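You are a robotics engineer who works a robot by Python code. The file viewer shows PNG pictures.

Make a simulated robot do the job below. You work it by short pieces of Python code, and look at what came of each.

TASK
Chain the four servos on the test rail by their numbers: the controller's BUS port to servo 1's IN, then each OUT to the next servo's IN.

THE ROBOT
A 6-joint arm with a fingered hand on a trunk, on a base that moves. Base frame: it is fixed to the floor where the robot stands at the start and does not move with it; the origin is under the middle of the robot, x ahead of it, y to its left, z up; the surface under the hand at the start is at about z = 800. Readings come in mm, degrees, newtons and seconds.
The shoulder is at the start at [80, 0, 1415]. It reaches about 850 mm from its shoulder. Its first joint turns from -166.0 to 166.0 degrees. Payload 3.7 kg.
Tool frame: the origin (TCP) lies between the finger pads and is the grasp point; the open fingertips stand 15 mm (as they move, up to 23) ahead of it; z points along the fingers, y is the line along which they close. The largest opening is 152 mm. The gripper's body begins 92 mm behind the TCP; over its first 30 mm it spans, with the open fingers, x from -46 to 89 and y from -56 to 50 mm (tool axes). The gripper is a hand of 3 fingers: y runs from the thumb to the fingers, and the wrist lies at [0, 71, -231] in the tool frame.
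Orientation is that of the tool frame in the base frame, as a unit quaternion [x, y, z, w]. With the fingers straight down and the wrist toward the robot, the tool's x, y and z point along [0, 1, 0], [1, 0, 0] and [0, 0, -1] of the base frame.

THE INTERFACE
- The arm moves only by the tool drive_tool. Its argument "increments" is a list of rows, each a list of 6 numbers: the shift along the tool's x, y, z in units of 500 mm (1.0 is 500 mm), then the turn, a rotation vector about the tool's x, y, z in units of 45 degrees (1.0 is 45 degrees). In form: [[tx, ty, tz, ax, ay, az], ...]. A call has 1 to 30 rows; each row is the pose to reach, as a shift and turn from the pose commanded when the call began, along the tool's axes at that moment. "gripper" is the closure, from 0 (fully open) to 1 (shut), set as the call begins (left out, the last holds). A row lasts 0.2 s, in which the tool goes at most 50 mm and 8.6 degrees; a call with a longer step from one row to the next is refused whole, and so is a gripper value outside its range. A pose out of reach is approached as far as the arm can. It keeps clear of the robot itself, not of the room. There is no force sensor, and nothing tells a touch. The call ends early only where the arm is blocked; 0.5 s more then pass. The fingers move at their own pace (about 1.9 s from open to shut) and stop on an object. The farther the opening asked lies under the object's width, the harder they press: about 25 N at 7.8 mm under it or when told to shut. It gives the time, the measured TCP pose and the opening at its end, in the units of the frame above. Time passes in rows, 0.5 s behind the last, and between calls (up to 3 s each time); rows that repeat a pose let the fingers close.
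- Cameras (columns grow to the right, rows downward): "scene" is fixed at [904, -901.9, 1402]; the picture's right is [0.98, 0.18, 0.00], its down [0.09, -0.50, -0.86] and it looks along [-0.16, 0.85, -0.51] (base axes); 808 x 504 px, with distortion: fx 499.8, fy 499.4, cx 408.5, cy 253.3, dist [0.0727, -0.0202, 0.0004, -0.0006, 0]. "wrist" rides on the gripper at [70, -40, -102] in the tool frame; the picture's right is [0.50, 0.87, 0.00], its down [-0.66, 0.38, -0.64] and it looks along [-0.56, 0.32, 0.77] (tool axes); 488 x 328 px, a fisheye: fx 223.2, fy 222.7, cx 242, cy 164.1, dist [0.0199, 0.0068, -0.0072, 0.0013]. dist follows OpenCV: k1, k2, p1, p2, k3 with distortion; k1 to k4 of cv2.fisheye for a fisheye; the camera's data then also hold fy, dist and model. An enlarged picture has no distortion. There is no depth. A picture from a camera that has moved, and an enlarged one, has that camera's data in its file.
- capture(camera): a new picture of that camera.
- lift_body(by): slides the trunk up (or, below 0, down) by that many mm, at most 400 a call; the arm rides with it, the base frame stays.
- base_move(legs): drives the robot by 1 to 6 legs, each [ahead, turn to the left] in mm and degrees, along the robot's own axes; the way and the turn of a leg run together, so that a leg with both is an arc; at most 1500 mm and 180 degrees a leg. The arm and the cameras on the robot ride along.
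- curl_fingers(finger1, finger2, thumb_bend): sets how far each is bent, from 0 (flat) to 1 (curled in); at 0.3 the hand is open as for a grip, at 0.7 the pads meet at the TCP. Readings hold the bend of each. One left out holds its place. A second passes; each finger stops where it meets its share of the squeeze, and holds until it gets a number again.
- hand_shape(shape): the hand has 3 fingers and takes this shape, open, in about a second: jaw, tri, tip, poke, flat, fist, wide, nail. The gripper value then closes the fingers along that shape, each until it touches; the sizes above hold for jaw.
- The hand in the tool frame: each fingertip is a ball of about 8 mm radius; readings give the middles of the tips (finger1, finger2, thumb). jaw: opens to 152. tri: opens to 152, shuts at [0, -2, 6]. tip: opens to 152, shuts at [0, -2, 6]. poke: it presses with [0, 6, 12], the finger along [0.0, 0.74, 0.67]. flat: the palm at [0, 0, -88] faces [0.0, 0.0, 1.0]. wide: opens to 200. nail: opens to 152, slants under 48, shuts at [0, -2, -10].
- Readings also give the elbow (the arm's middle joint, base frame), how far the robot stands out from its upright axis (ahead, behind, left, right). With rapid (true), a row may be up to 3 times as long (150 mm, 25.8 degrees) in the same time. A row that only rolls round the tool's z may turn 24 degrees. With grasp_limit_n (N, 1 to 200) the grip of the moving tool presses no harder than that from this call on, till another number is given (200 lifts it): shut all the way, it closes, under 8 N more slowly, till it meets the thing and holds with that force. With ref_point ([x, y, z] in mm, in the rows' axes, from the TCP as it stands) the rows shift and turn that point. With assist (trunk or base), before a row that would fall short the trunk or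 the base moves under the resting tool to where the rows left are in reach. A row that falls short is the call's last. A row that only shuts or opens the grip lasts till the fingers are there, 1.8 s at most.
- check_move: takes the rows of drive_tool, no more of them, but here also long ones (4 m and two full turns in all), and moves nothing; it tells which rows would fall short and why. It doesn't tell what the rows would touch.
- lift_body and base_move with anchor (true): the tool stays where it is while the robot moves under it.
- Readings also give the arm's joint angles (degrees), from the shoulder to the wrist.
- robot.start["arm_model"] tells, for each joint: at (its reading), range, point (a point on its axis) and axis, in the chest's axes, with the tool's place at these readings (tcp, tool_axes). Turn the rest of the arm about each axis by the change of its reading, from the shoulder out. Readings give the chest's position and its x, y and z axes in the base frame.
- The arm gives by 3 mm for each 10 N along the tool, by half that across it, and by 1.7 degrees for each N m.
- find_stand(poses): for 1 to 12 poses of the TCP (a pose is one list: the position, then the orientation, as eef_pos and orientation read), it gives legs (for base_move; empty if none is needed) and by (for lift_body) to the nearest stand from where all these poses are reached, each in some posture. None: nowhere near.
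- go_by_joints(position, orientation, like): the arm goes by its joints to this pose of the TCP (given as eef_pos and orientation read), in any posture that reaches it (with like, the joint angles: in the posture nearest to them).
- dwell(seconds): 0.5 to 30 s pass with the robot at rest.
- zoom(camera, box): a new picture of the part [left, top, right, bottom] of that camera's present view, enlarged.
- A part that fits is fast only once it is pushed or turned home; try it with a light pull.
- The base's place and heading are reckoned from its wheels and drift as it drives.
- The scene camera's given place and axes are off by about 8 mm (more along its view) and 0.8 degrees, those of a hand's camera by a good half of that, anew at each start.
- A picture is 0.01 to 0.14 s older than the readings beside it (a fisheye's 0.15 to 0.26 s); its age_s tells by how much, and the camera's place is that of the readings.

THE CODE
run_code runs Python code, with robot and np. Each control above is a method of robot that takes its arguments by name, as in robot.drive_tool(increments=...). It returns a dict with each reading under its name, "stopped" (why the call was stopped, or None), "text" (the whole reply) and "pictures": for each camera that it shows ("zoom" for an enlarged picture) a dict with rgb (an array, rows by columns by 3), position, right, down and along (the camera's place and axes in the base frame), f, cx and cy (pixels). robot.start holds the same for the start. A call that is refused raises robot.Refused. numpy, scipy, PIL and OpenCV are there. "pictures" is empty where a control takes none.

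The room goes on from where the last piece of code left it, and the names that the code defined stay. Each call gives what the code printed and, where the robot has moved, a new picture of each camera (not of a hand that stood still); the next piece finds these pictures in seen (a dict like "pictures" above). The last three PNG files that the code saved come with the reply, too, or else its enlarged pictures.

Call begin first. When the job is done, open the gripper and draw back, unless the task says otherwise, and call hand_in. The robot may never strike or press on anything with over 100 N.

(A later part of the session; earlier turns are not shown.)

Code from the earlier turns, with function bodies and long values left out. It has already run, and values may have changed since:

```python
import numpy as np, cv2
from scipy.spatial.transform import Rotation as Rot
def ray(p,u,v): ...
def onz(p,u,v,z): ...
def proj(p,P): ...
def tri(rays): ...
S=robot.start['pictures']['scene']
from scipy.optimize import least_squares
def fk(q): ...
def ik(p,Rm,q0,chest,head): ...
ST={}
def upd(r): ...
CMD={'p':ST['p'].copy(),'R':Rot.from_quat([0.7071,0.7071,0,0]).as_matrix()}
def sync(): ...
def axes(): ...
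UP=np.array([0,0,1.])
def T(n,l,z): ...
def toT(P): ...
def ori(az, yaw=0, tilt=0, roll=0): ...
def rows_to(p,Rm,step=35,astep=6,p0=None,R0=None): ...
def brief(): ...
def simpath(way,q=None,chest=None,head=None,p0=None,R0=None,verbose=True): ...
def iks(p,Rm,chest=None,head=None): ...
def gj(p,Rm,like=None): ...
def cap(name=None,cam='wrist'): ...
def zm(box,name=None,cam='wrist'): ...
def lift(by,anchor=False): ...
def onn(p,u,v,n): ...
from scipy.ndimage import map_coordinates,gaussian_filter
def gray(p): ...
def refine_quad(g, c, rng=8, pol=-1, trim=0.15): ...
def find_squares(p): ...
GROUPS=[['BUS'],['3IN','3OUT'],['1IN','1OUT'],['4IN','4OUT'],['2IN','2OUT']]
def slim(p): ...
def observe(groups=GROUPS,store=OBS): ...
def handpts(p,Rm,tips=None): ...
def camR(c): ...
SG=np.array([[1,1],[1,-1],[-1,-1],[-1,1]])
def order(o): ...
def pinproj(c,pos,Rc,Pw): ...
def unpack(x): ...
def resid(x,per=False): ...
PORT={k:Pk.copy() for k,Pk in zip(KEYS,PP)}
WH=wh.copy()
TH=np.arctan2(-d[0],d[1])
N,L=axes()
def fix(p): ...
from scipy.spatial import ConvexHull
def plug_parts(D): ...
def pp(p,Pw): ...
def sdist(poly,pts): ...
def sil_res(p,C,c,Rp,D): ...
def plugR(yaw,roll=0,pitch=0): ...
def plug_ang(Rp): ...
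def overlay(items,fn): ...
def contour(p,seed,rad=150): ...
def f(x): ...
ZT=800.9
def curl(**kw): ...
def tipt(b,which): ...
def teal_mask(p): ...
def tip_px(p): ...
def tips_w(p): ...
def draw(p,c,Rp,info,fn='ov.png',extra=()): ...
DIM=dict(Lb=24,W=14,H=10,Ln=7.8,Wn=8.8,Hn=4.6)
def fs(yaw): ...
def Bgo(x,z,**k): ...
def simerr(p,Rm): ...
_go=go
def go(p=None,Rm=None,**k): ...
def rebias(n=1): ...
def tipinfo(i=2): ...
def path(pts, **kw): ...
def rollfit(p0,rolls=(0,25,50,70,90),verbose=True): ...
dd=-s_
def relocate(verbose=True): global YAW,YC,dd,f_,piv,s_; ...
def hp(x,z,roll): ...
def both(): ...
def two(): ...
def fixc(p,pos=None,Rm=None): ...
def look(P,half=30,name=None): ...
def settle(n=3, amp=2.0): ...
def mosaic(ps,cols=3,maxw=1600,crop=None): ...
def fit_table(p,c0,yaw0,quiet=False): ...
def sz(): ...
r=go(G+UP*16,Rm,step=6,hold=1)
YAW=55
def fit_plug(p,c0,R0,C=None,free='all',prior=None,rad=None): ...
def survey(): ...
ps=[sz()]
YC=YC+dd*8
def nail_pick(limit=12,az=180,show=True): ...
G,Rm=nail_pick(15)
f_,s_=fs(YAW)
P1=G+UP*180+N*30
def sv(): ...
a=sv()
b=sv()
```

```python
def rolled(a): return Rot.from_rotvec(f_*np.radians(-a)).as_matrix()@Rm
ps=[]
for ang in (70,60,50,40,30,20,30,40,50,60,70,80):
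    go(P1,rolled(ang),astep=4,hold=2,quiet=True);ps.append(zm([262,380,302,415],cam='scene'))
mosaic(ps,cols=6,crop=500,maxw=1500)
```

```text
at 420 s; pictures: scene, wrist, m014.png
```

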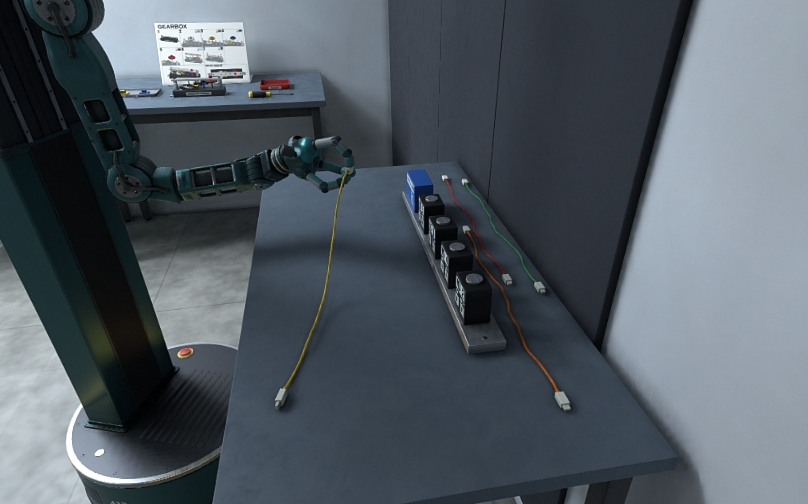

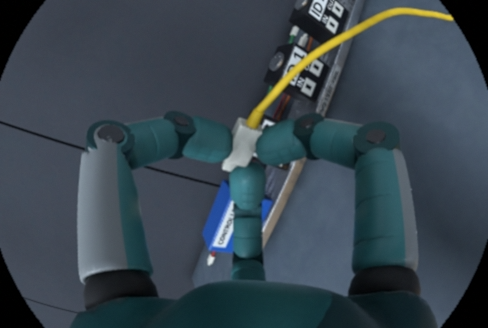

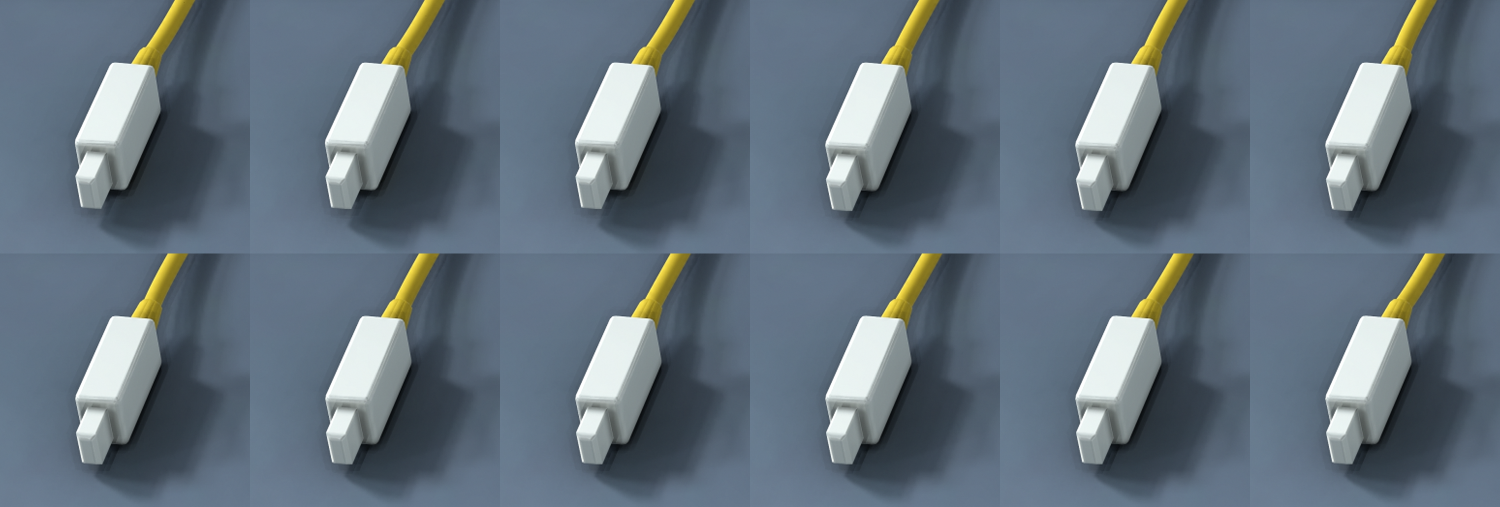

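```python
ps=[]
for ang in (40,20,10,0):
    go(P1,rolled(ang),astep=4,hold=2,quiet=True);ps.append(zm([262,380,302,415],cam='scene'))
mosaic(ps,cols=4,crop=500,maxw=1200)
```

```text
at 428 s; pictures: scene, wrist, m015.png
```

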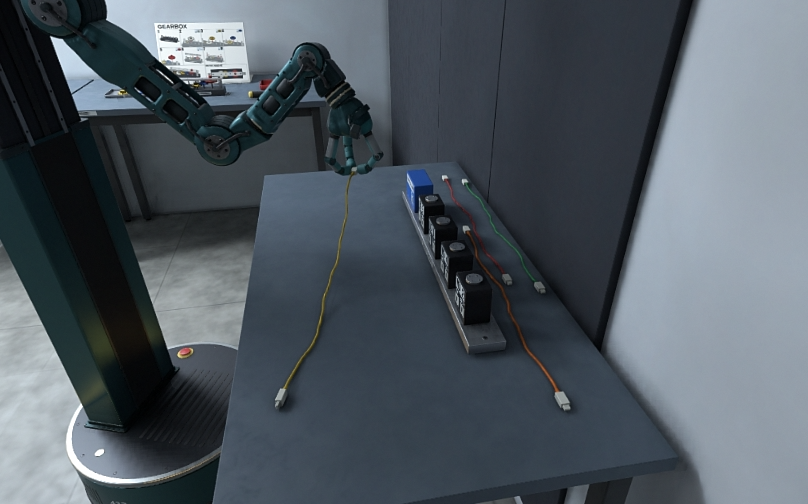

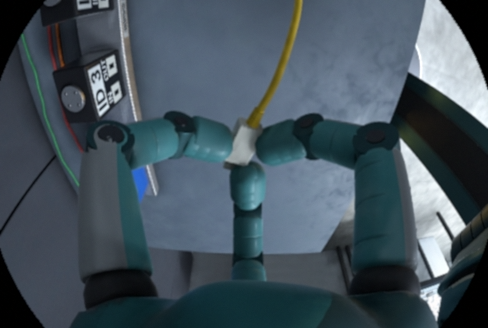

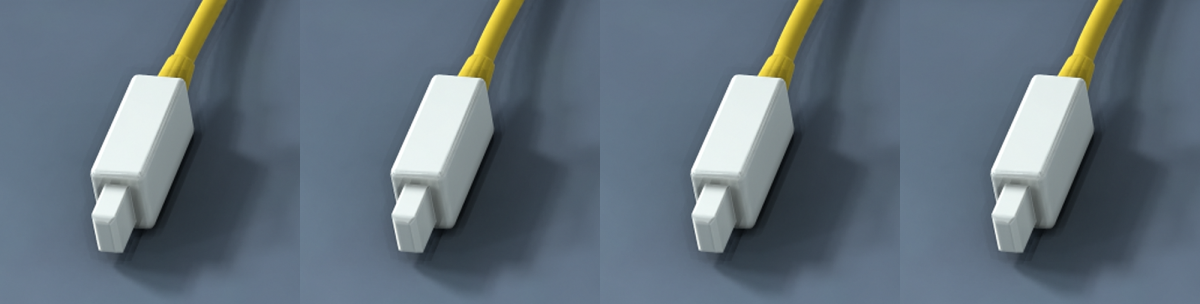

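```python
G1=T(572,-92,ZT+0.3)
go(G1+UP*20,Rm,step=12,quiet=True);go(G1,Rm,step=4,hold=1,quiet=True)
go(G1,Rm,hold=5,gripper=0.72,quiet=True);go(G1+UP*55,Rm,step=12,hold=1,quiet=True)
YC=G1+Rm@np.array([0,-4.6,0]);relocate();PL={'y1':(YC.copy(),YAW)}
a=zm([262,380,302,415],cam='scene')
print(toT(onz(S,281,398,ZT+7)))
for zc in (1305,1380,1450):
    for yaw in(-105,):
        print(zc,iks(T(440,-590,ZT+18),ori(150,yaw,28),chest=np.array([0,0,zc])),iks(T(440,-590,ZT+80),ori(150,yaw,28),chest=np.array([0,0,zc])),iks(T(712,-224,850),ori(150,0,28),chest=np.array([0,0,zc])))
mosaic([a],maxw=500)
```

```text
plug [577.15 -95.59 805.61] [77.18  0.16  0.83] fit 0.123 0.81 alt 1.034 0.27
[ 419.84 -579.66  807.9 ]
1305 [] [] []
1380 [] [] []
1450 [] [] []
at 436 s; pictures: scene, wrist, m016.png
```

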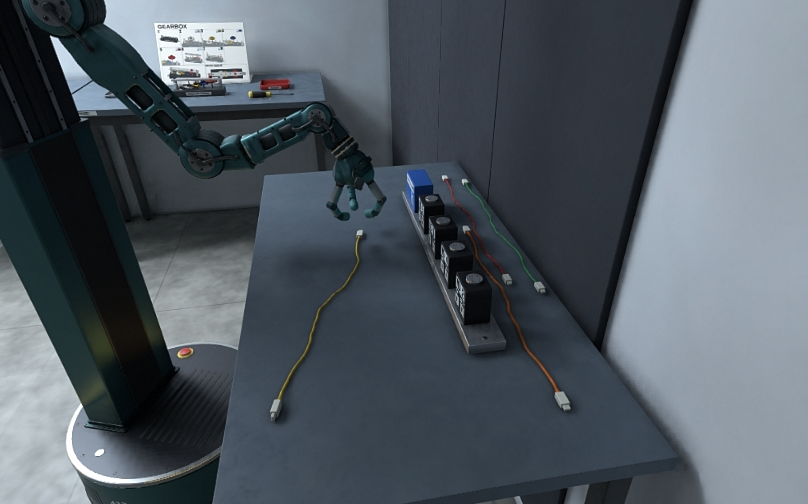

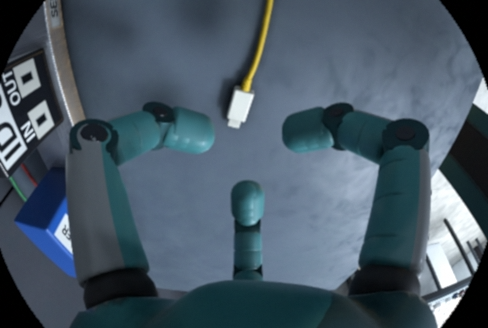

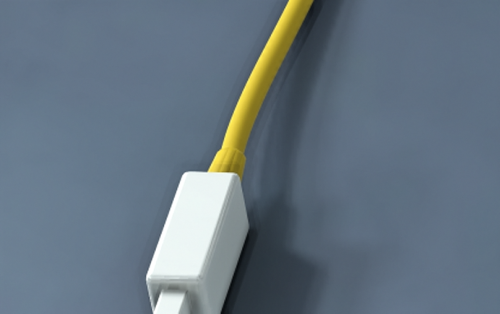

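```python
def ik_any(p,Rm,chest,head):
    for q5,q6,q7 in [(0,-70,0),(0,-70,-120),(0,-70,120)]:
        q,e=ik(p,Rm,[0,40,0,50,q5,q6,q7],chest,head)
        if e<1:return q
    return None
tasks={'BUS':(T(712,-11,850),ori(150,0,28)),'BUSpre':(T(630,-11,900),ori(150,0,28)),'1IN':(T(712,-224,850),ori(150,0,28)),'1pre':(T(630,-224,900),ori(150,0,28)),'2OUT':(T(712,-488,850),ori(150,0,28)),'2pre':(T(630,-488,900),ori(150,0,28)),
'y2':(T(410,-600,818),ori(150,-105,28)),'y2up':(T(410,-600,870),ori(150,-105,28)),'mid':(T(540,-400,870),ori(150,-50,28)),'o1':(T(860,-90,800),ori(270,0,0)),'g2':(T(930,-370,800),ori(270,0,0)),'g2up':(T(930,-370,950),ori(270,0,0)),'front':(T(540,-200,800),ori(270,-30,0))}
hd=np.degrees(TH)
for bn,bl in[(100,-250),(170,-250),(230,-250),(120,-150),(200,-100)]:
    print(bn,bl)
    for zc in(1150,1300,1450):
        print('   ',zc,[k for k,(p_,R_) in tasks.items() if ik_any(p_,R_,T(bn,bl,zc),hd) is not None])
```

```text
100 -250
    1150 ['2OUT', 'front']
    1300 ['BUS', '1IN', '2OUT', '2pre', 'front']
    1450 ['BUSpre', '1IN', '1pre', '2pre', 'y2', 'y2up', 'mid', 'front']
170 -250
    1150 ['o1']
    1300 ['1IN', '2OUT', '2pre', 'front']
    1450 ['BUSpre', '1IN', '1pre', '2OUT', '2pre', 'y2', 'y2up', 'mid', 'front']
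230 -250
    1150 ['o1', 'g2', 'g2up']
    1300 ['2OUT', '2pre', 'o1', 'g2up', 'front']
    1450 ['BUS', '1IN', '1pre', '2OUT', '2pre', 'y2', 'y2up', 'mid', 'front']
120 -150
    1150 ['2OUT', '2pre', 'o1', 'front']
    1300 ['BUS', '1IN', '2OUT', '2pre', 'front']
    1450 ['BUSpre', '1IN', '1pre', '2pre', 'y2up', 'mid', 'front']
200 -100
    1150 ['2OUT']
    1300 ['1IN', '2OUT', '2pre', 'y2', 'front']
    1450 ['BUS', 'BUSpre', '1IN', '1pre', '2pre', 'y2up', 'mid', 'front']
at 436 s; pictures: none, as the robot has not moved
```

```python
go(CMD['p']+UP*100,quiet=True)
upd(robot.hand_shape(shape='jaw'))
lift(150,anchor=False)
way=[(T(450,-300,1080),ori(150,20,20)),(T(250,-400,950),ori(150,15,10))]
simpath(way)
```

```text
tcp(T) [ 571.62  -93.47 1104.6 ] err [0. 0. 0.] 0.00 deg q [ -17.9   33.3    0.    98.2  -14.5  -93.6 -163.2] open 151.2
chest [  -0.3   -0.4 1452.8]
  sim [ 450. -300. 1080.] q [  14.29   24.14    0.    108.88  -20.72 -104.16 -120.32] worst 0.0 jump 4
  sim [ 250. -400.  950.] q [  41.7     9.67    0.    101.28  -17.17  -79.31 -137.06] worst 0.0 jump 5
at 441 s; pictures: scene, wrist
```

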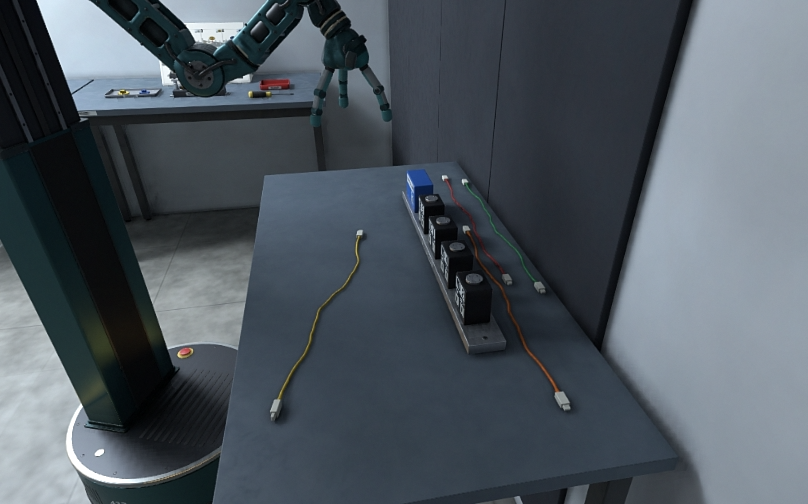

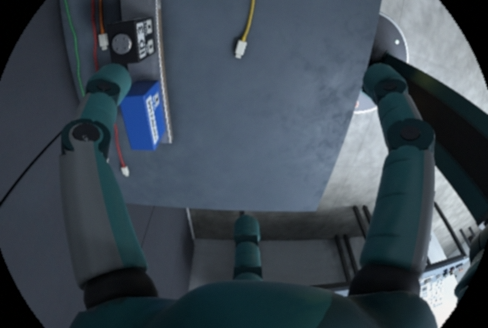

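```python
go(*way[0],quiet=True);go(T(200,-400,900),ori(150,15,5),hold=2)
w=fix(cap());im=cv2.resize(w['rgb'],None,fx=2.5,fy=2.5,interpolation=cv2.INTER_CUBIC)
for zz,col in((0,(255,255,0)),(300,(255,0,0))):
    pts=[T(215+304*np.cos(a),-250+304*np.sin(a),zz) for a in np.linspace(-1.6,1.6,40)]
    for u in proj(w,pts):cv2.circle(im,(int(u[0]*2.5),int(u[1]*2.5)),2,col,-1)
mosaic([im])
```

```text
tcp(T) [ 201.3  -401.27  899.5 ] err [ 1.3  -1.27 -0.5 ] 0.43 deg q [  46.2    5.9    0.    94.9  -19.5  -68.8 -139.9] open 151.2
at 446 s; pictures: scene, wrist, m017.png
```

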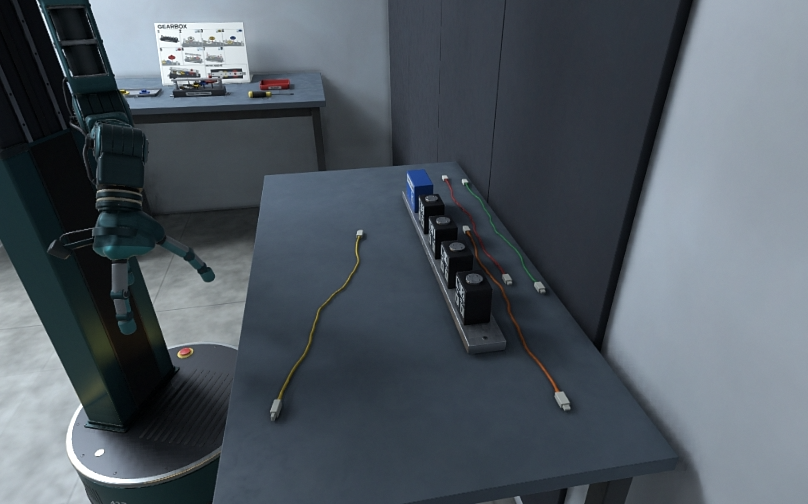

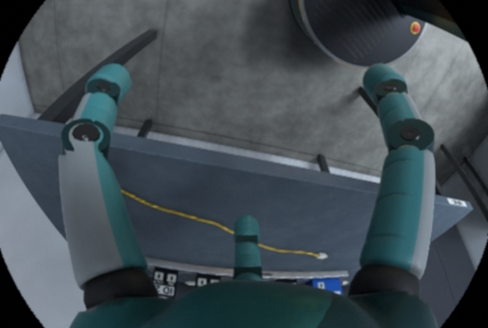

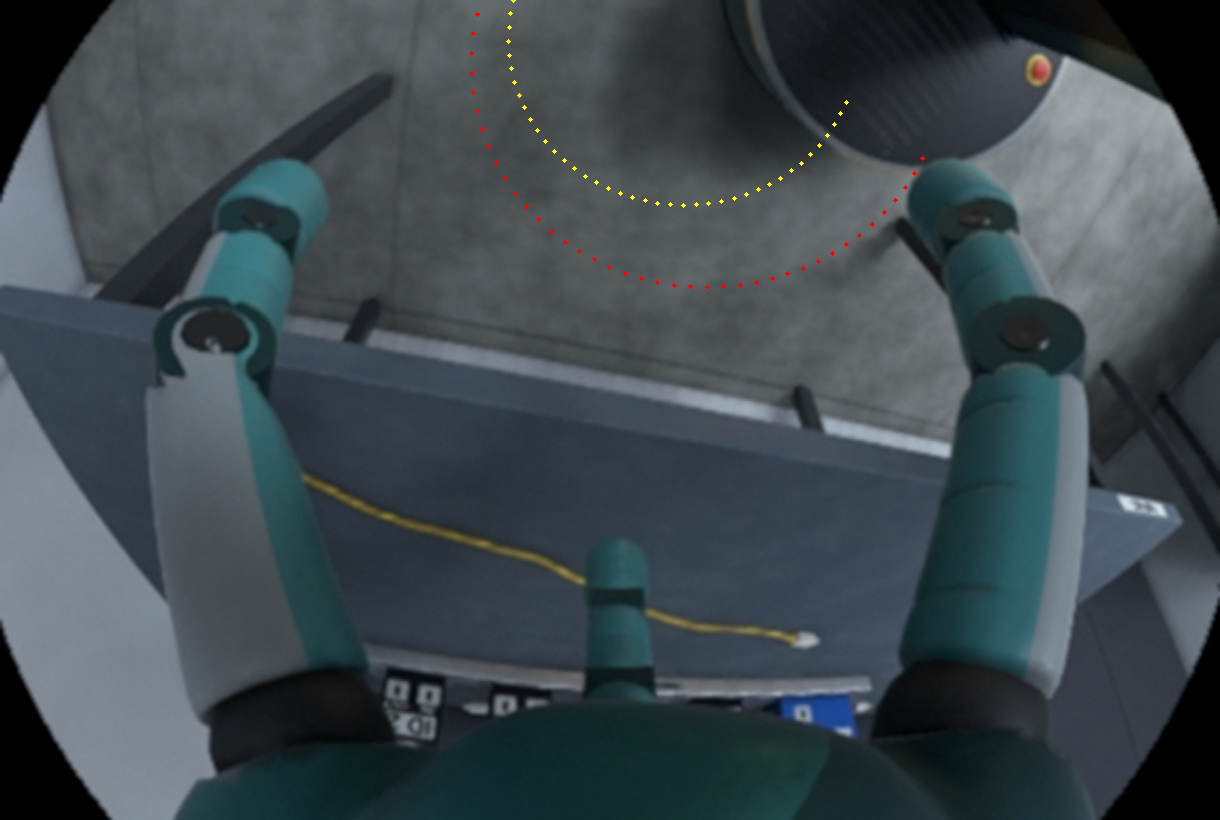

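```python
print('leg',toT(onz(w,153,33,0)),toT(onz(w,360,89,0)),'edge',toT(onz(w,160,153,ZT)),toT(onz(w,340,190,ZT)),toT(onz(w,472,208,ZT)))
go(T(300,-330,1060),ori(150,5,15),quiet=True)
go(np.array([480,0,1080.]),ori(150,10,20))
tgt=T(215,-250,0);a=np.degrees(np.arctan2(tgt[1],tgt[0]));dist=np.linalg.norm(tgt)
print(a,dist,np.degrees(TH)-a)
r=upd(robot.base_move(legs=[[0,a],[dist,0],[0,np.degrees(TH)-a]]));sync();print(r['text']);print(toT(ST['chest']))
```

```text
leg [ 389.59 -758.89    0.  ] [388.76 287.95   0.  ] edge [ 319.57 -478.33  800.9 ] [ 328.56 -214.51  800.9 ] [316.77 317.09 800.9 ]
Traceback (most recent call last):
  File "code63", line 4, in <module>
    go(np.array([480,0,1080.]),ori(150,10,20))
    ~~^^^^^^^^^^^^^^^^^^^^^^^^^^^^^^^^^^^^^^^^
  File "code27", line 12, in go
    if w>1: raise RuntimeError('not reachable in sim %.1f %s'%(w,q))
            ^^^^^^^^^^^^^^^^^^^^^^^^^^^^^^^^^^^^^^^^^^^^^^^^^^^^^^^^
RuntimeError: not reachable in sim 10.4 [  -4.72   14.54    0.    122.58  -34.86 -115.   -102.94]
at 448 s; pictures: scene, wrist
```

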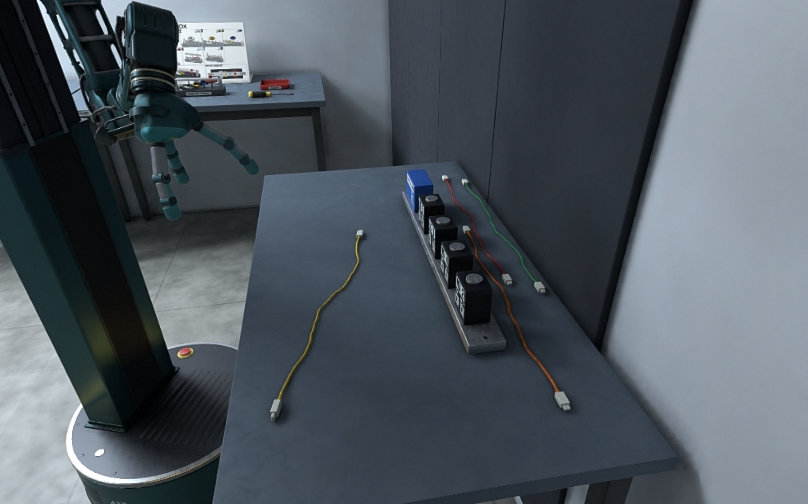

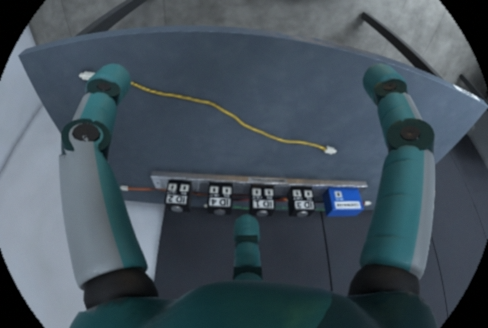

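```python
go(np.array([500,-60,1040.]),ori(150,10,25))
tgt=T(90,-250,0);a=np.degrees(np.arctan2(tgt[1],tgt[0]));dist=np.linalg.norm(tgt)
r=upd(robot.base_move(legs=[[0,a],[dist,0],[0,np.degrees(TH)-a]]));sync();print(r['text']);print(toT(ST['chest']))
```

```text
tcp(T) [ 444.3  -241.82 1041.9 ] err [2.64 0.13 1.9 ] 0.25 deg q [   7.1   12.8    0.   115.8  -25.  -103.  -102.9] open 151.2
time_s: 456.8
eef_pos: [665.4, -70.1, 1041.6]
orientation: [-0.197, 0.956, 0.144, 0.161]
opening: 151.2
shape: jaw
bend: [0.3, 0.3, 0.3]
fingertips: [[73.2, 41.9, 6.0], [-72.6, 42.3, 5.2], [-0.4, -83.5, 5.6]]
joint angles: [7.3, 12.8, 0.0, 115.9, -24.9, -103.0, -103.0]
elbow: [352.9, -144.1, 1130.0]
trunk travel left (down, up): [-815.0, 25.0]
robot x, y, heading: [173.8, -199.1, 21.4]
stands out: [582.0, 268.0, 304.0, 304.0]
chest position: [178.1, -197.2, 1454.5]
chest axes: [[0.9315, 0.3638, 0.0], [-0.3638, 0.9315, 0.0001], [0.0, -0.0001, 1.0]]
[  91.82 -249.35 1454.5 ]
at 457 s; pictures: scene, wrist
```

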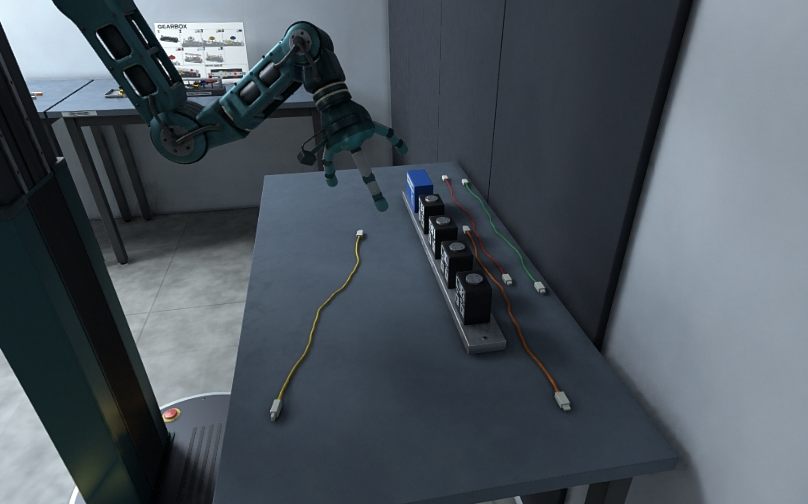

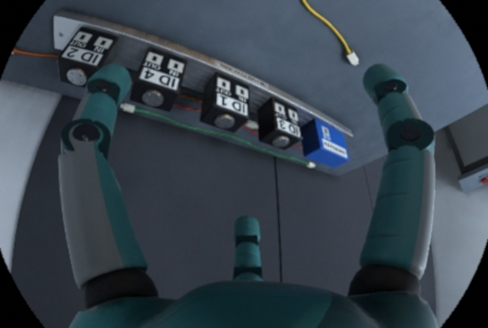

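```python
PORTT={k:toT(v) for k,v in PORT.items()}
for k in PORTT:PORTT[k][0]=724.5;PORTT[k][2]=846.1
O=np.zeros(3)
def T(n,l,z): return O+N*n+L*l+UP*z
def toT(P): P=np.array(P)-O;return np.array([P@N,P@L,P@UP]).T
def vT(v): v=np.array(v);return np.array([v@N,v@L,v@UP]).T
def brief():
    print('tcp(T)',toT(ST['p']),'err',vT(ST['p']-CMD['p']),'%.2f deg'%np.degrees(Rot.from_matrix(ST['R'].T@CMD['R']).magnitude()),'q',ST['q'],'open',ST['r']['opening'])
def settle(n=3,amp=2.0):
    p0=CMD['p'].copy();es=[ST['p']-CMD['p']];rs=[Rot.from_matrix(ST['R']@CMD['R'].T).as_rotvec()]
    for i in range(n):
        _go(p0+UP*amp*((n-1-i)%2),CMD['R'],hold=1,quiet=True);es.append(ST['p']-CMD['p']);rs.append(Rot.from_matrix(ST['R']@CMD['R'].T).as_rotvec())
    e=np.mean(es,0);rv=np.mean(rs,0);CMD['p']=CMD['p']+e;CMD['R']=Rot.from_rotvec(rv).as_matrix()@CMD['R'];print('bias',vT(e),np.degrees(rv))
def relocalize(views):
    global O,TH,N,L
    obs=[]
    for a,b in views:
        go(T(*a),ori(*b),hold=2,quiet=True);print(observe(store=obs))
    for o in obs:order(o)
    def f(x):
        th=TH+np.radians(x[2]);n_=np.array([np.cos(th),np.sin(th),0]);l_=np.array([-n_[1],n_[0],0]);c0=T(724.5,-250,0)+N*x[0]+L*x[1];out=[]
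        for o in obs:
            pt=PORTT[o['k']];Pw=c0+l_*(pt[1]+250)+UP*(pt[2]+x[3])+SG[:,:1]*l_*WH[0]+SG[:,1:]*UP*WH[1]
            c=fix(o['cam']);out.append((pp(c,Pw)-o['qs']).ravel()*np.linalg.norm(Pw[0]-c['position'])/c['f'])
        return np.concatenate(out)
    s=least_squares(f,np.zeros(4),loss='soft_l1');x=s.x;print('shift',x,'rms mm',np.sqrt(np.median(s.fun**2)))
    c0=T(724.5,-250,0)+N*x[0]+L*x[1];TH=TH+np.radians(x[2]);N,L=axes();O=c0-N*724.5+L*250
    for k in PORTT:PORT[k]=T(*PORTT[k])
r=upd(robot.base_move(legs=[[80,0]]));sync();print(toT(ST['chest']),r['stopped'])
relocalize([((600,-250,930),(150,0,25)),((600,-330,900),(150,-10,30)),((600,-170,900),(150,10,30))])
print(toT(ST['chest']))
```

```text
[ 169.4  -249.36 1453.5 ] None
['3IN', '3OUT', '1IN', '1OUT', '4IN', '4OUT']
['1OUT', '1IN', '4OUT', '4IN', '2OUT', '2IN']
['BUS', '3IN', '3OUT', '1IN', '1OUT']
shift [ 2.21 -7.26 -0.61 -0.69] rms mm 0.6900959843619205
[ 168.5  -248.71 1454.  ]
at 463 s; pictures: scene, wrist, 715_zoom.png, 716_zoom.png, 717_zoom.png
```

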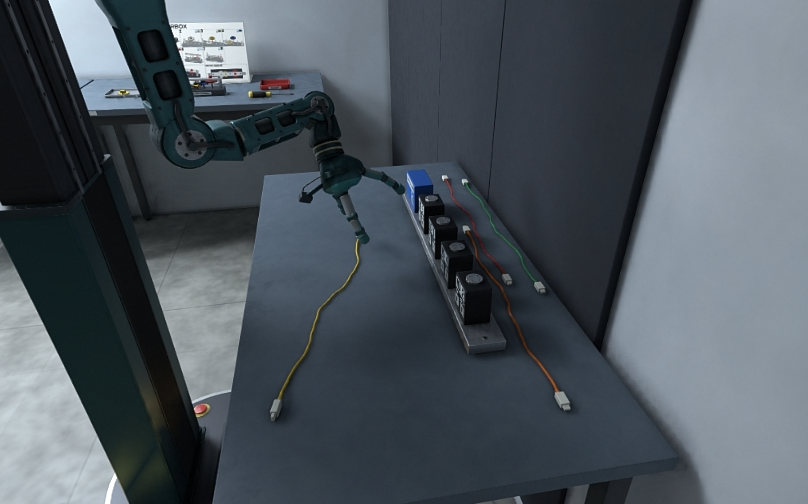

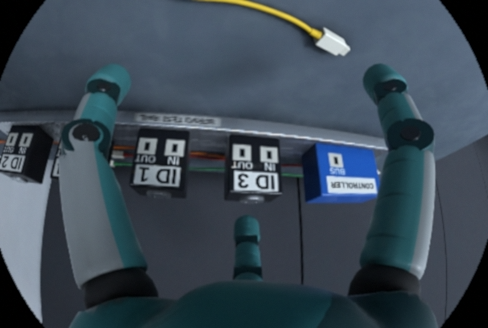

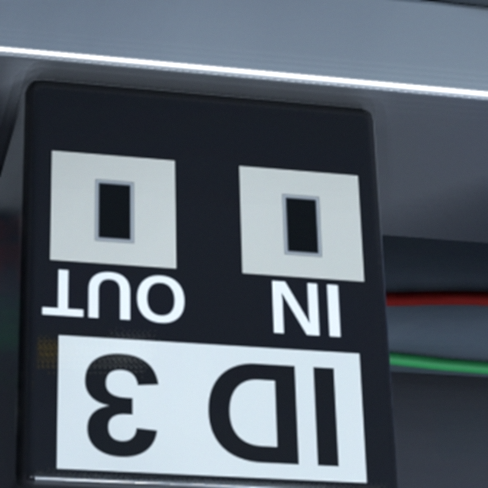

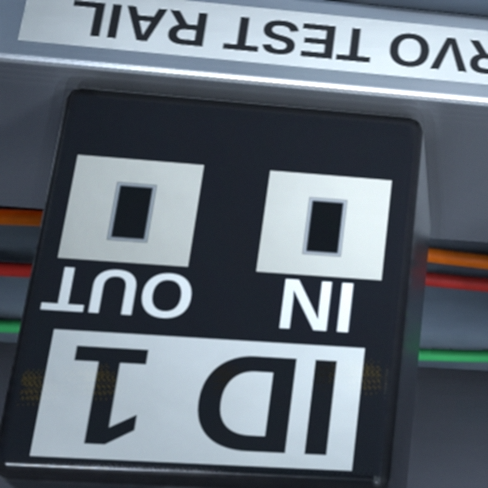

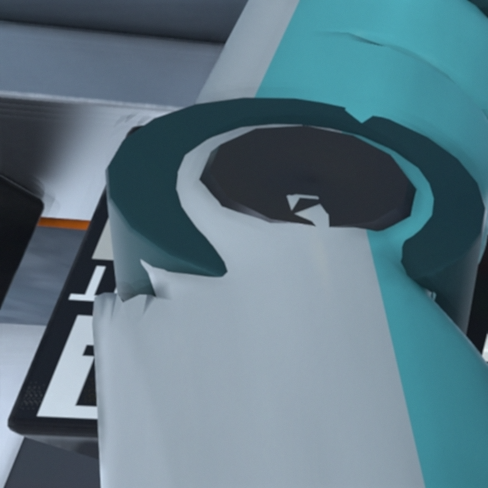

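```python
def prep_pinch(b=0.615):
    upd(robot.curl_fingers(finger1=0.55,finger2=0.0,thumb_bend=0.55));upd(robot.dwell(seconds=0.5));curl(finger1=b,thumb_bend=b)
prep_pinch()
MID=np.array([7.4,-4.3,6.3])   # pinch point when closed on 10 mm
YC=T(405,-605,ZT+7);YAW=-103
def pinch_pose(c,yaw,h,tilt=28,back=1.0,roll=0):
    Rm=ori(150,yaw,tilt,roll);f,s=fs(yaw);q=c-f*back;q=np.array([q[0],q[1],ZT+h]);return q-Rm@MID,Rm
way=[(T(540,-380,890),ori(150,-45,30)),pinch_pose(YC,YAW,70),pinch_pose(YC,YAW,10)]
simpath(way)
go(*way[0],quiet=True);go(*way[1],hold=2)
p=look(YC,60);mosaic([p],maxw=488)
```

```text
tips [[21.5, 12.2, 5.6], [-98.6, 56.9, -11.9], [0.0, -25.9, 5.5]] [0.61, 0.04, 0.61]
  sim [ 540. -380.  890.] q [   5.9    -3.82    0.    100.6   -32.35 -111.4   -19.89] worst 0.0 jump 6
  sim [ 404.21 -608.51  880.48] q [  52.07   14.      0.     76.93  -26.54 -113.42   -6.33] worst 0.0 jump 6
  sim [ 404.21 -608.51  820.48] q [ 52.07  17.01   0.    58.97 -24.59 -99.92   0.39] worst 0.0 jump 10
tcp(T) [ 404.21 -609.3   880.3 ] err [-0.01 -0.79 -0.18] 0.42 deg q [  52.4   13.9    0.    77.   -26.7 -113.    -6.7] open 29.0
at 471 s; pictures: scene, wrist, m018.png
```

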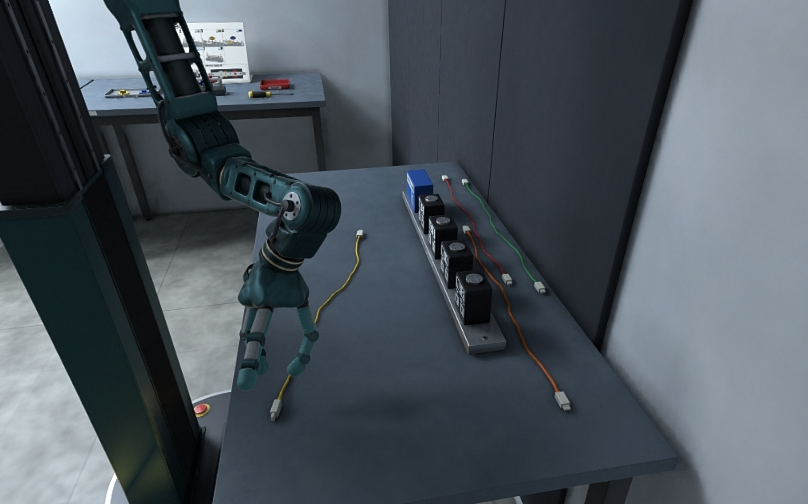

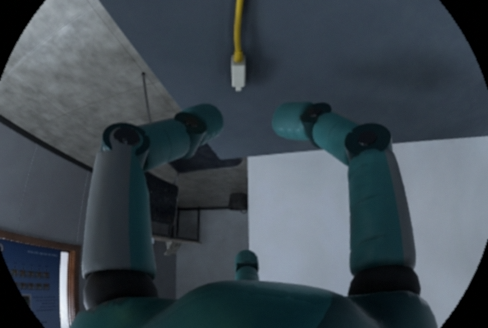

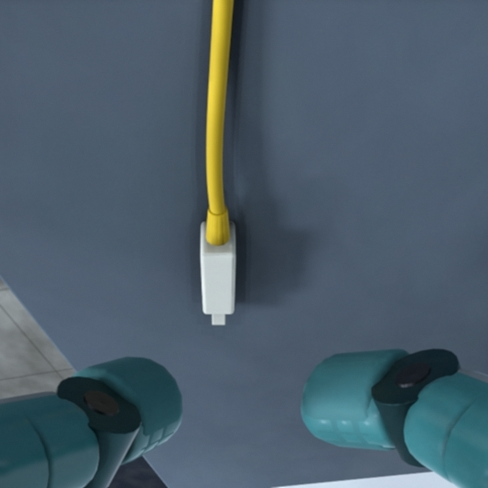

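```python
YC=onz(p,218,272,ZT+7);relocate()
go(*pinch_pose(YC,YAW,40),hold=1,quiet=True);settle(3);relocate()
go(*pinch_pose(YC,YAW,26),hold=1,quiet=True);p,roll=relocate()
Y2SC=(YC.copy(),YAW)
go(*pinch_pose(YC,YAW,10.3),step=5,hold=1)
p=look(YC,28);c,Rp,info=fit_plug(p,YC,plugR(YAW,90),prior=[10,10,1,5,5,20]);print(toT(c),plug_ang(Rp),info['med'],'in tool',(c-CMD['p'])@CMD['R'])
draw(p,c,Rp,info,'ov1.png')
mosaic([zm([245,375,305,435],cam='scene')],maxw=600)
```

```text
plug [ 395.83 -617.56  807.61] [-103.77   89.71    0.18] fit 0.062 1.0 alt 0.643 0.48
bias [ 0.31 -0.49 -0.41] [-0.07 -0.09  0.13]
plug [ 395.93 -617.93  807.59] [-103.47   89.89   -0.39] fit 0.011 0.99 alt 0.792 0.47
plug [ 396.87 -614.6   807.57] [-103.53   89.93   -0.43] fit 0.135 0.81 alt 0.625 0.47
tcp(T) [ 395.72 -618.98  821.9 ] err [-0.33 -0.88  1.12] 0.23 deg q [ 54.2  17.9   0.   57.9 -25.2 -99.1  -0.7] open 28.3
[ 396.54 -617.47  806.93] [-103.36   89.85   -0.52] 0.01 in tool [ 6.36 -3.29 11.89]
at 475 s; pictures: scene, wrist, ov1.png, m019.png
```

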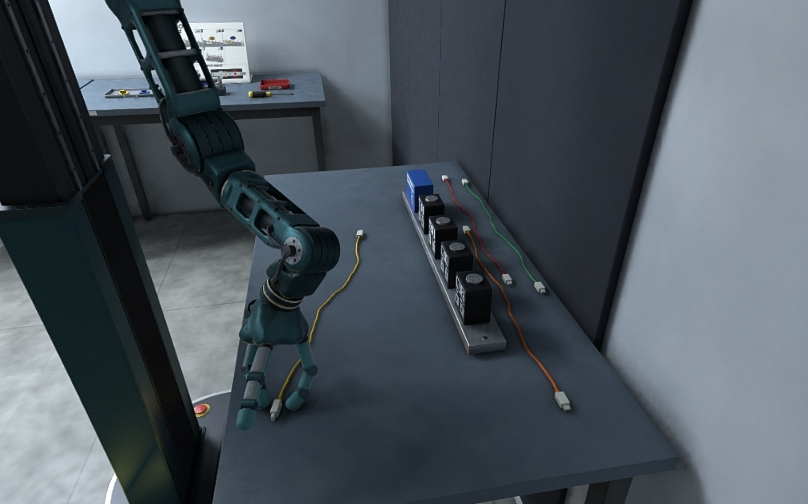

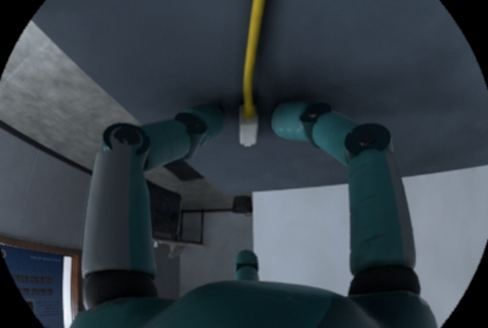

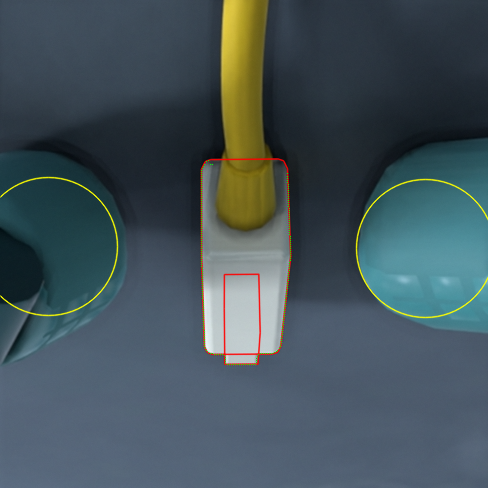

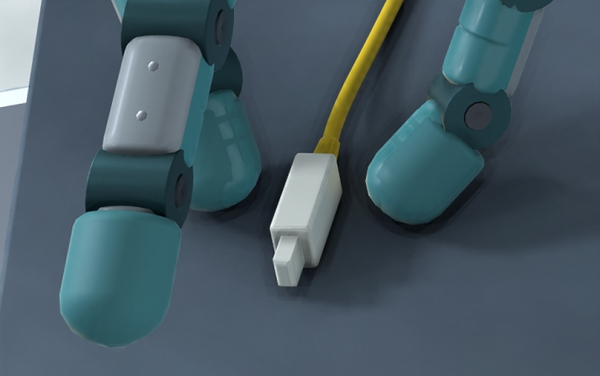

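```python
def inhand(c_t=None,R_t=None,half=26,quiet=False):
    global PT,RT
    c_t=PT if c_t is None else c_t;R_t=RT if R_t is None else R_t
    c0=CMD['p']+CMD['R']@c_t;p=look(c0,half)
    c,Rp,info=fit_plug(p,c0,CMD['R']@R_t,prior=[15,15,15,40,40,40],rad=14*p['f']/np.linalg.norm(c0-p['position']))
    ct=(c-CMD['p'])@CMD['R'];Rt_=CMD['R'].T@Rp
    if not quiet:print('in hand',ct,'world ang',plug_ang(Rp),'fit',info['med'],info['inl'],info['n'],'open',ST['r']['opening'])
    return ct,Rt_,(p,c,Rp,info)
YC=c.copy();YAW=plug_ang(Rp)[0]
go(*pinch_pose(YC,YAW,10.6,back=2.5),hold=1,quiet=True,grasp_limit_n=15)
PT=(c-CMD['p'])@CMD['R'];RT=CMD['R'].T@Rp
curl(finger1=0.635,thumb_bend=0.635);curl(finger1=0.72,thumb_bend=0.72);upd(robot.dwell(seconds=1));print(ST['r']['fingertips'])
PT,RT,a=inhand();s1=zm([245,375,305,435],cam='scene')
go(CMD['p']+UP*15,step=5,hold=1,quiet=True);PT,RT,b=inhand();s2=zm([245,365,305,425],cam='scene')
def ovim(t):
    p,c,Rp,info=t;im=np.ascontiguousarray(p['rgb'].copy())
    for part in plug_parts(DIM):
        q=pp(p,c+part@Rp.T);h=q[ConvexHull(q).vertices];cv2.polylines(im,[(h*16).astype(np.int32)],True,(255,0,0),1,cv2.LINE_AA,4)
    if info:
        for a in info['C']:cv2.circle(im,(int(round(a[0])),int(round(a[1]))),0,(0,255,0),-1)
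    return im
mosaic([ovim(a),s1,ovim(b),s2],cols=4,crop=488)
```

```text
tips [[18.8, 10.7, 5.7], [-98.6, 56.9, -11.9], [-0.2, -22.7, 6.4]] [0.63, 0.04, 0.61]
tips [[9.1, 5.2, 6.0], [-98.6, 56.9, -11.9], [0.8, -15.5, 7.5]] [0.69, 0.04, 0.68]
[[9.6, 5.4, 6.0], [-98.6, 56.9, -11.9], [0.8, -15.5, 7.5]]
in hand [ 4.38 -3.75 12.03] world ang [-103.56   99.88   -0.04] fit 0.014 0.97 120 open 7.5
in hand [ 4.32 -3.81 12.21] world ang [-103.64  101.48    0.34] fit 0.016 0.95 130 open 7.6
at 481 s; pictures: scene, wrist, m020.png
```

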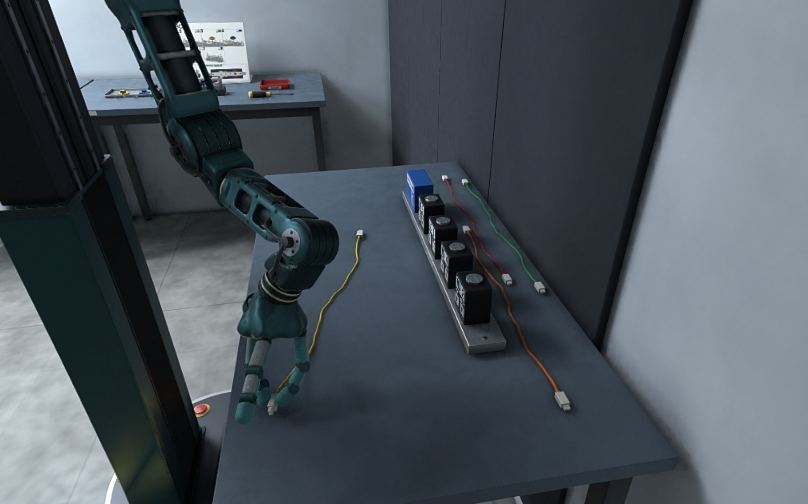

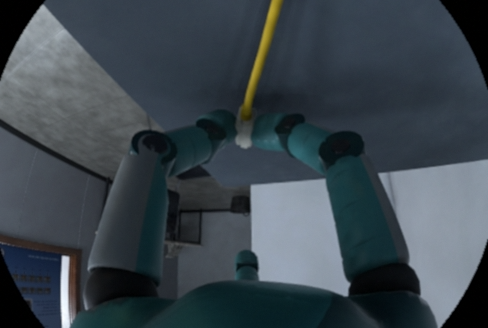

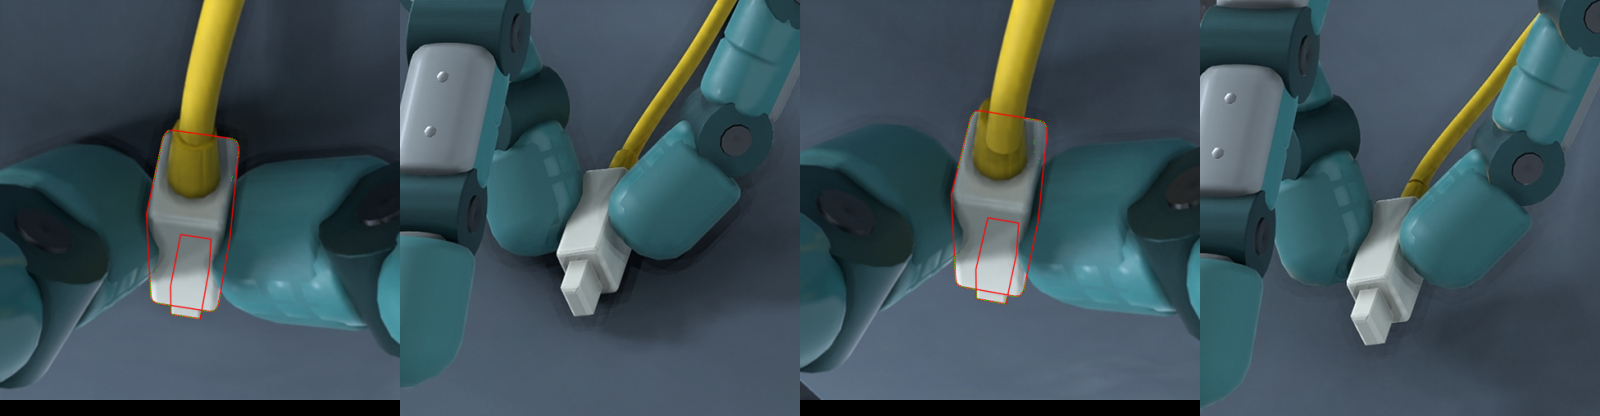

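```python
def hold_pose(c,yaw,tilt=28,roll=0):
    Rm=ori(150,yaw,tilt,roll);return c-Rm@PT,Rm
way=[hold_pose(T(410,-605,845),-100),hold_pose(T(520,-500,850),-55,30),hold_pose(T(620,-340,852),-15,30),hold_pose(T(650,-224,850),0)]
simpath(way)
ims=[]
for w_ in way:
    go(*w_,step=15,astep=4,hold=1,quiet=True);PT,RT,a=inhand();ims.append(ovim(a))
mosaic(ims,cols=4,maxw=1400)
```

```text
sim [ 411.25 -604.46  858.43] q [  50.78   13.83    0.     72.49  -26.38 -108.53   -5.76] worst 0.0 jump 9
  sim [ 520.24 -498.35  863.4 ] q [ 27.89   2.1    0.    88.37 -33.43 -99.61 -26.77] worst 0.0 jump 4
  sim [ 619.12 -338.58  865.4 ] q [  1.59   1.27   0.    89.78 -34.48 -92.41 -38.51] worst 0.0 jump 6
  sim [ 649.26 -222.86  863.43] q [-15.12   6.53   0.    83.55 -33.96 -94.16 -37.63] worst 0.0 jump 6
in hand [ 4.29 -3.81 12.11] world ang [-100.52  101.44    0.96] fit 0.016 0.94 123 open 7.6
in hand [ 4.21 -3.77 12.27] world ang [-55.27 101.36   2.79] fit 0.022 0.9 144 open 7.5
in hand [ 22.1  -20.24 -31.73] world ang [-39.17  74.44 -20.19] fit 0.276 0.51 297 open 7.5
in hand [ 21.57 -15.11 -23.37] world ang [ -8.42  62.45 -30.74] fit 0.209 0.64 78 open 7.5
at 491 s; pictures: scene, wrist, m021.png
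```

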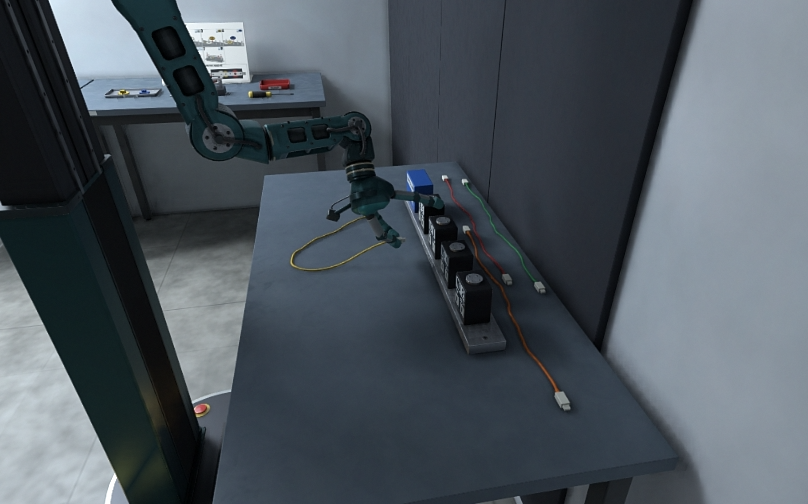

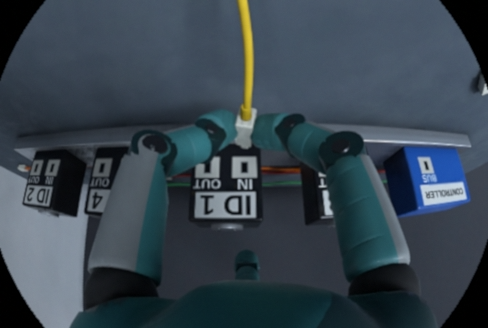

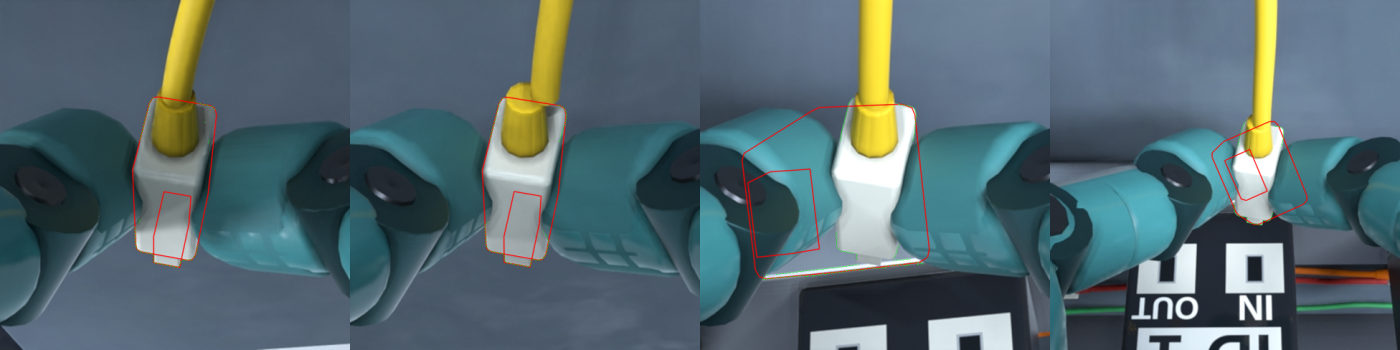

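```python
_contour=contour
def contour_g(p,c,Rp,gate=1.6):
    g=np.zeros(p['rgb'].shape[:2],np.uint8)
    for part in plug_parts(DIM):
        q=pp(p,c+part@Rp.T);cv2.fillConvexPoly(g,np.round(q[ConvexHull(q).vertices]).astype(np.int32),1)
    ppm=p['f']/np.linalg.norm(c-p['position'])
    dist=cv2.distanceTransform(1-g,cv2.DIST_L2,5);lim=gate*ppm+7
    q=dict(p);im=p['rgb'].copy();im[dist>lim]=(60,70,95);q['rgb']=im
    C=_contour(q,pp(p,c[None])[0],14*ppm)
    if len(C)==0:return C
    return C[map_coordinates(dist,[C[:,1],C[:,0]],order=1)<lim-6]
def inhand(c_t=None,R_t=None,half=24,quiet=False,gate=1.6,pr=(1.5,1.5,1.5,8,8,8)):
    c_t=PT if c_t is None else c_t;R_t=RT if R_t is None else R_t
    c0=CMD['p']+CMD['R']@c_t;p=look(c0,half);R0=CMD['R']@R_t
    c,Rp,info=fit_plug(p,c0,R0,C=contour_g(p,c0,R0,gate),prior=np.array(pr)*3)
    ct=(c-CMD['p'])@CMD['R'];Rt_=CMD['R'].T@Rp
    if not quiet:print('in hand',ct,'world ang',plug_ang(Rp),'fit',info['med'],info['inl'],info['n'],'open',ST['r']['opening'])
    return ct,Rt_,(p,c,Rp,info)
def port_fix(k,quiet=False):
    gp=[g for g in GROUPS if k in g][0];c=np.mean([PORT[x] for x in gp],0)
    p=look(c,40 if len(gp)>1 else 24);obs=[]
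    for q in find_squares(p):
        ds={x:np.linalg.norm(np.cross(PORT[x]-p['position'],ray(p,*q.mean(0))[1])) for x in gp};x=min(ds,key=ds.get)
        if ds[x]<8: o=dict(k=x,q=q,cam=p);order(o);obs.append(o)
    if not obs: print('no square');return None,p
    def f(d): return np.concatenate([(pp(p,PORT[o['k']]+d+SG[:,:1]*L*WH[0]+SG[:,1:]*UP*WH[1])-o['qs']).ravel() for o in obs])
    s=least_squares(f,np.zeros(3))
    if not quiet:print('port',k,'offset',vT(s.x),[o['k'] for o in obs],'rms %.2f'%np.sqrt((s.fun**2).mean()))
    return PORT[k]+s.x,p
PT=np.array([4.21,-3.77,12.27]);RT=ori(150,-55,30).T@plugR(-55.27,101.36,2.79)
PT,RT,a=inhand()
NOSE=DIM['Lb']/2+DIM['Ln']
def aim(P,gap,dl=0,dz=0,dang=(0,0,0)):
    # tool pose that puts the nose tip 'gap' in front of port point P, plug upright
    Rp=plugR(dang[0],90+dang[1],dang[2]);Rm=Rp@RT.T;c=P-N*gap+L*dl+UP*dz-Rp[:,0]*NOSE
    return c-Rm@PT,Rm
go(*aim(PORT['1IN'],45,dz=-8),step=10,astep=3,hold=2);settle(3)
PT,RT,b=inhand();Pp,p=port_fix('1IN')
mosaic([ovim(a),ovim(b),p])
```

```text
in hand [ 4.13 -3.75 12.31] world ang [ -0.14 101.42   0.57] fit 0.017 0.97 150 open 7.5
tcp(T) [ 659.28 -219.78  851.3 ] err [0.42 0.24 0.26] 0.18 deg q [-21.3  12.3   0.   69.4 -43.5 -95.4 -29.7] open 7.5
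bias [-0.33  0.11  0.08] [-0.1   0.04 -0.15]
in hand [ 5.13 -4.41  9.85] world ang [-1.08 87.9  -1.32] fit 0.077 0.8 162 open 7.5
port 1IN offset [ 0.44 -0.69 -0.32] ['1IN'] rms 0.19
at 494 s; pictures: scene, wrist, m022.png
```

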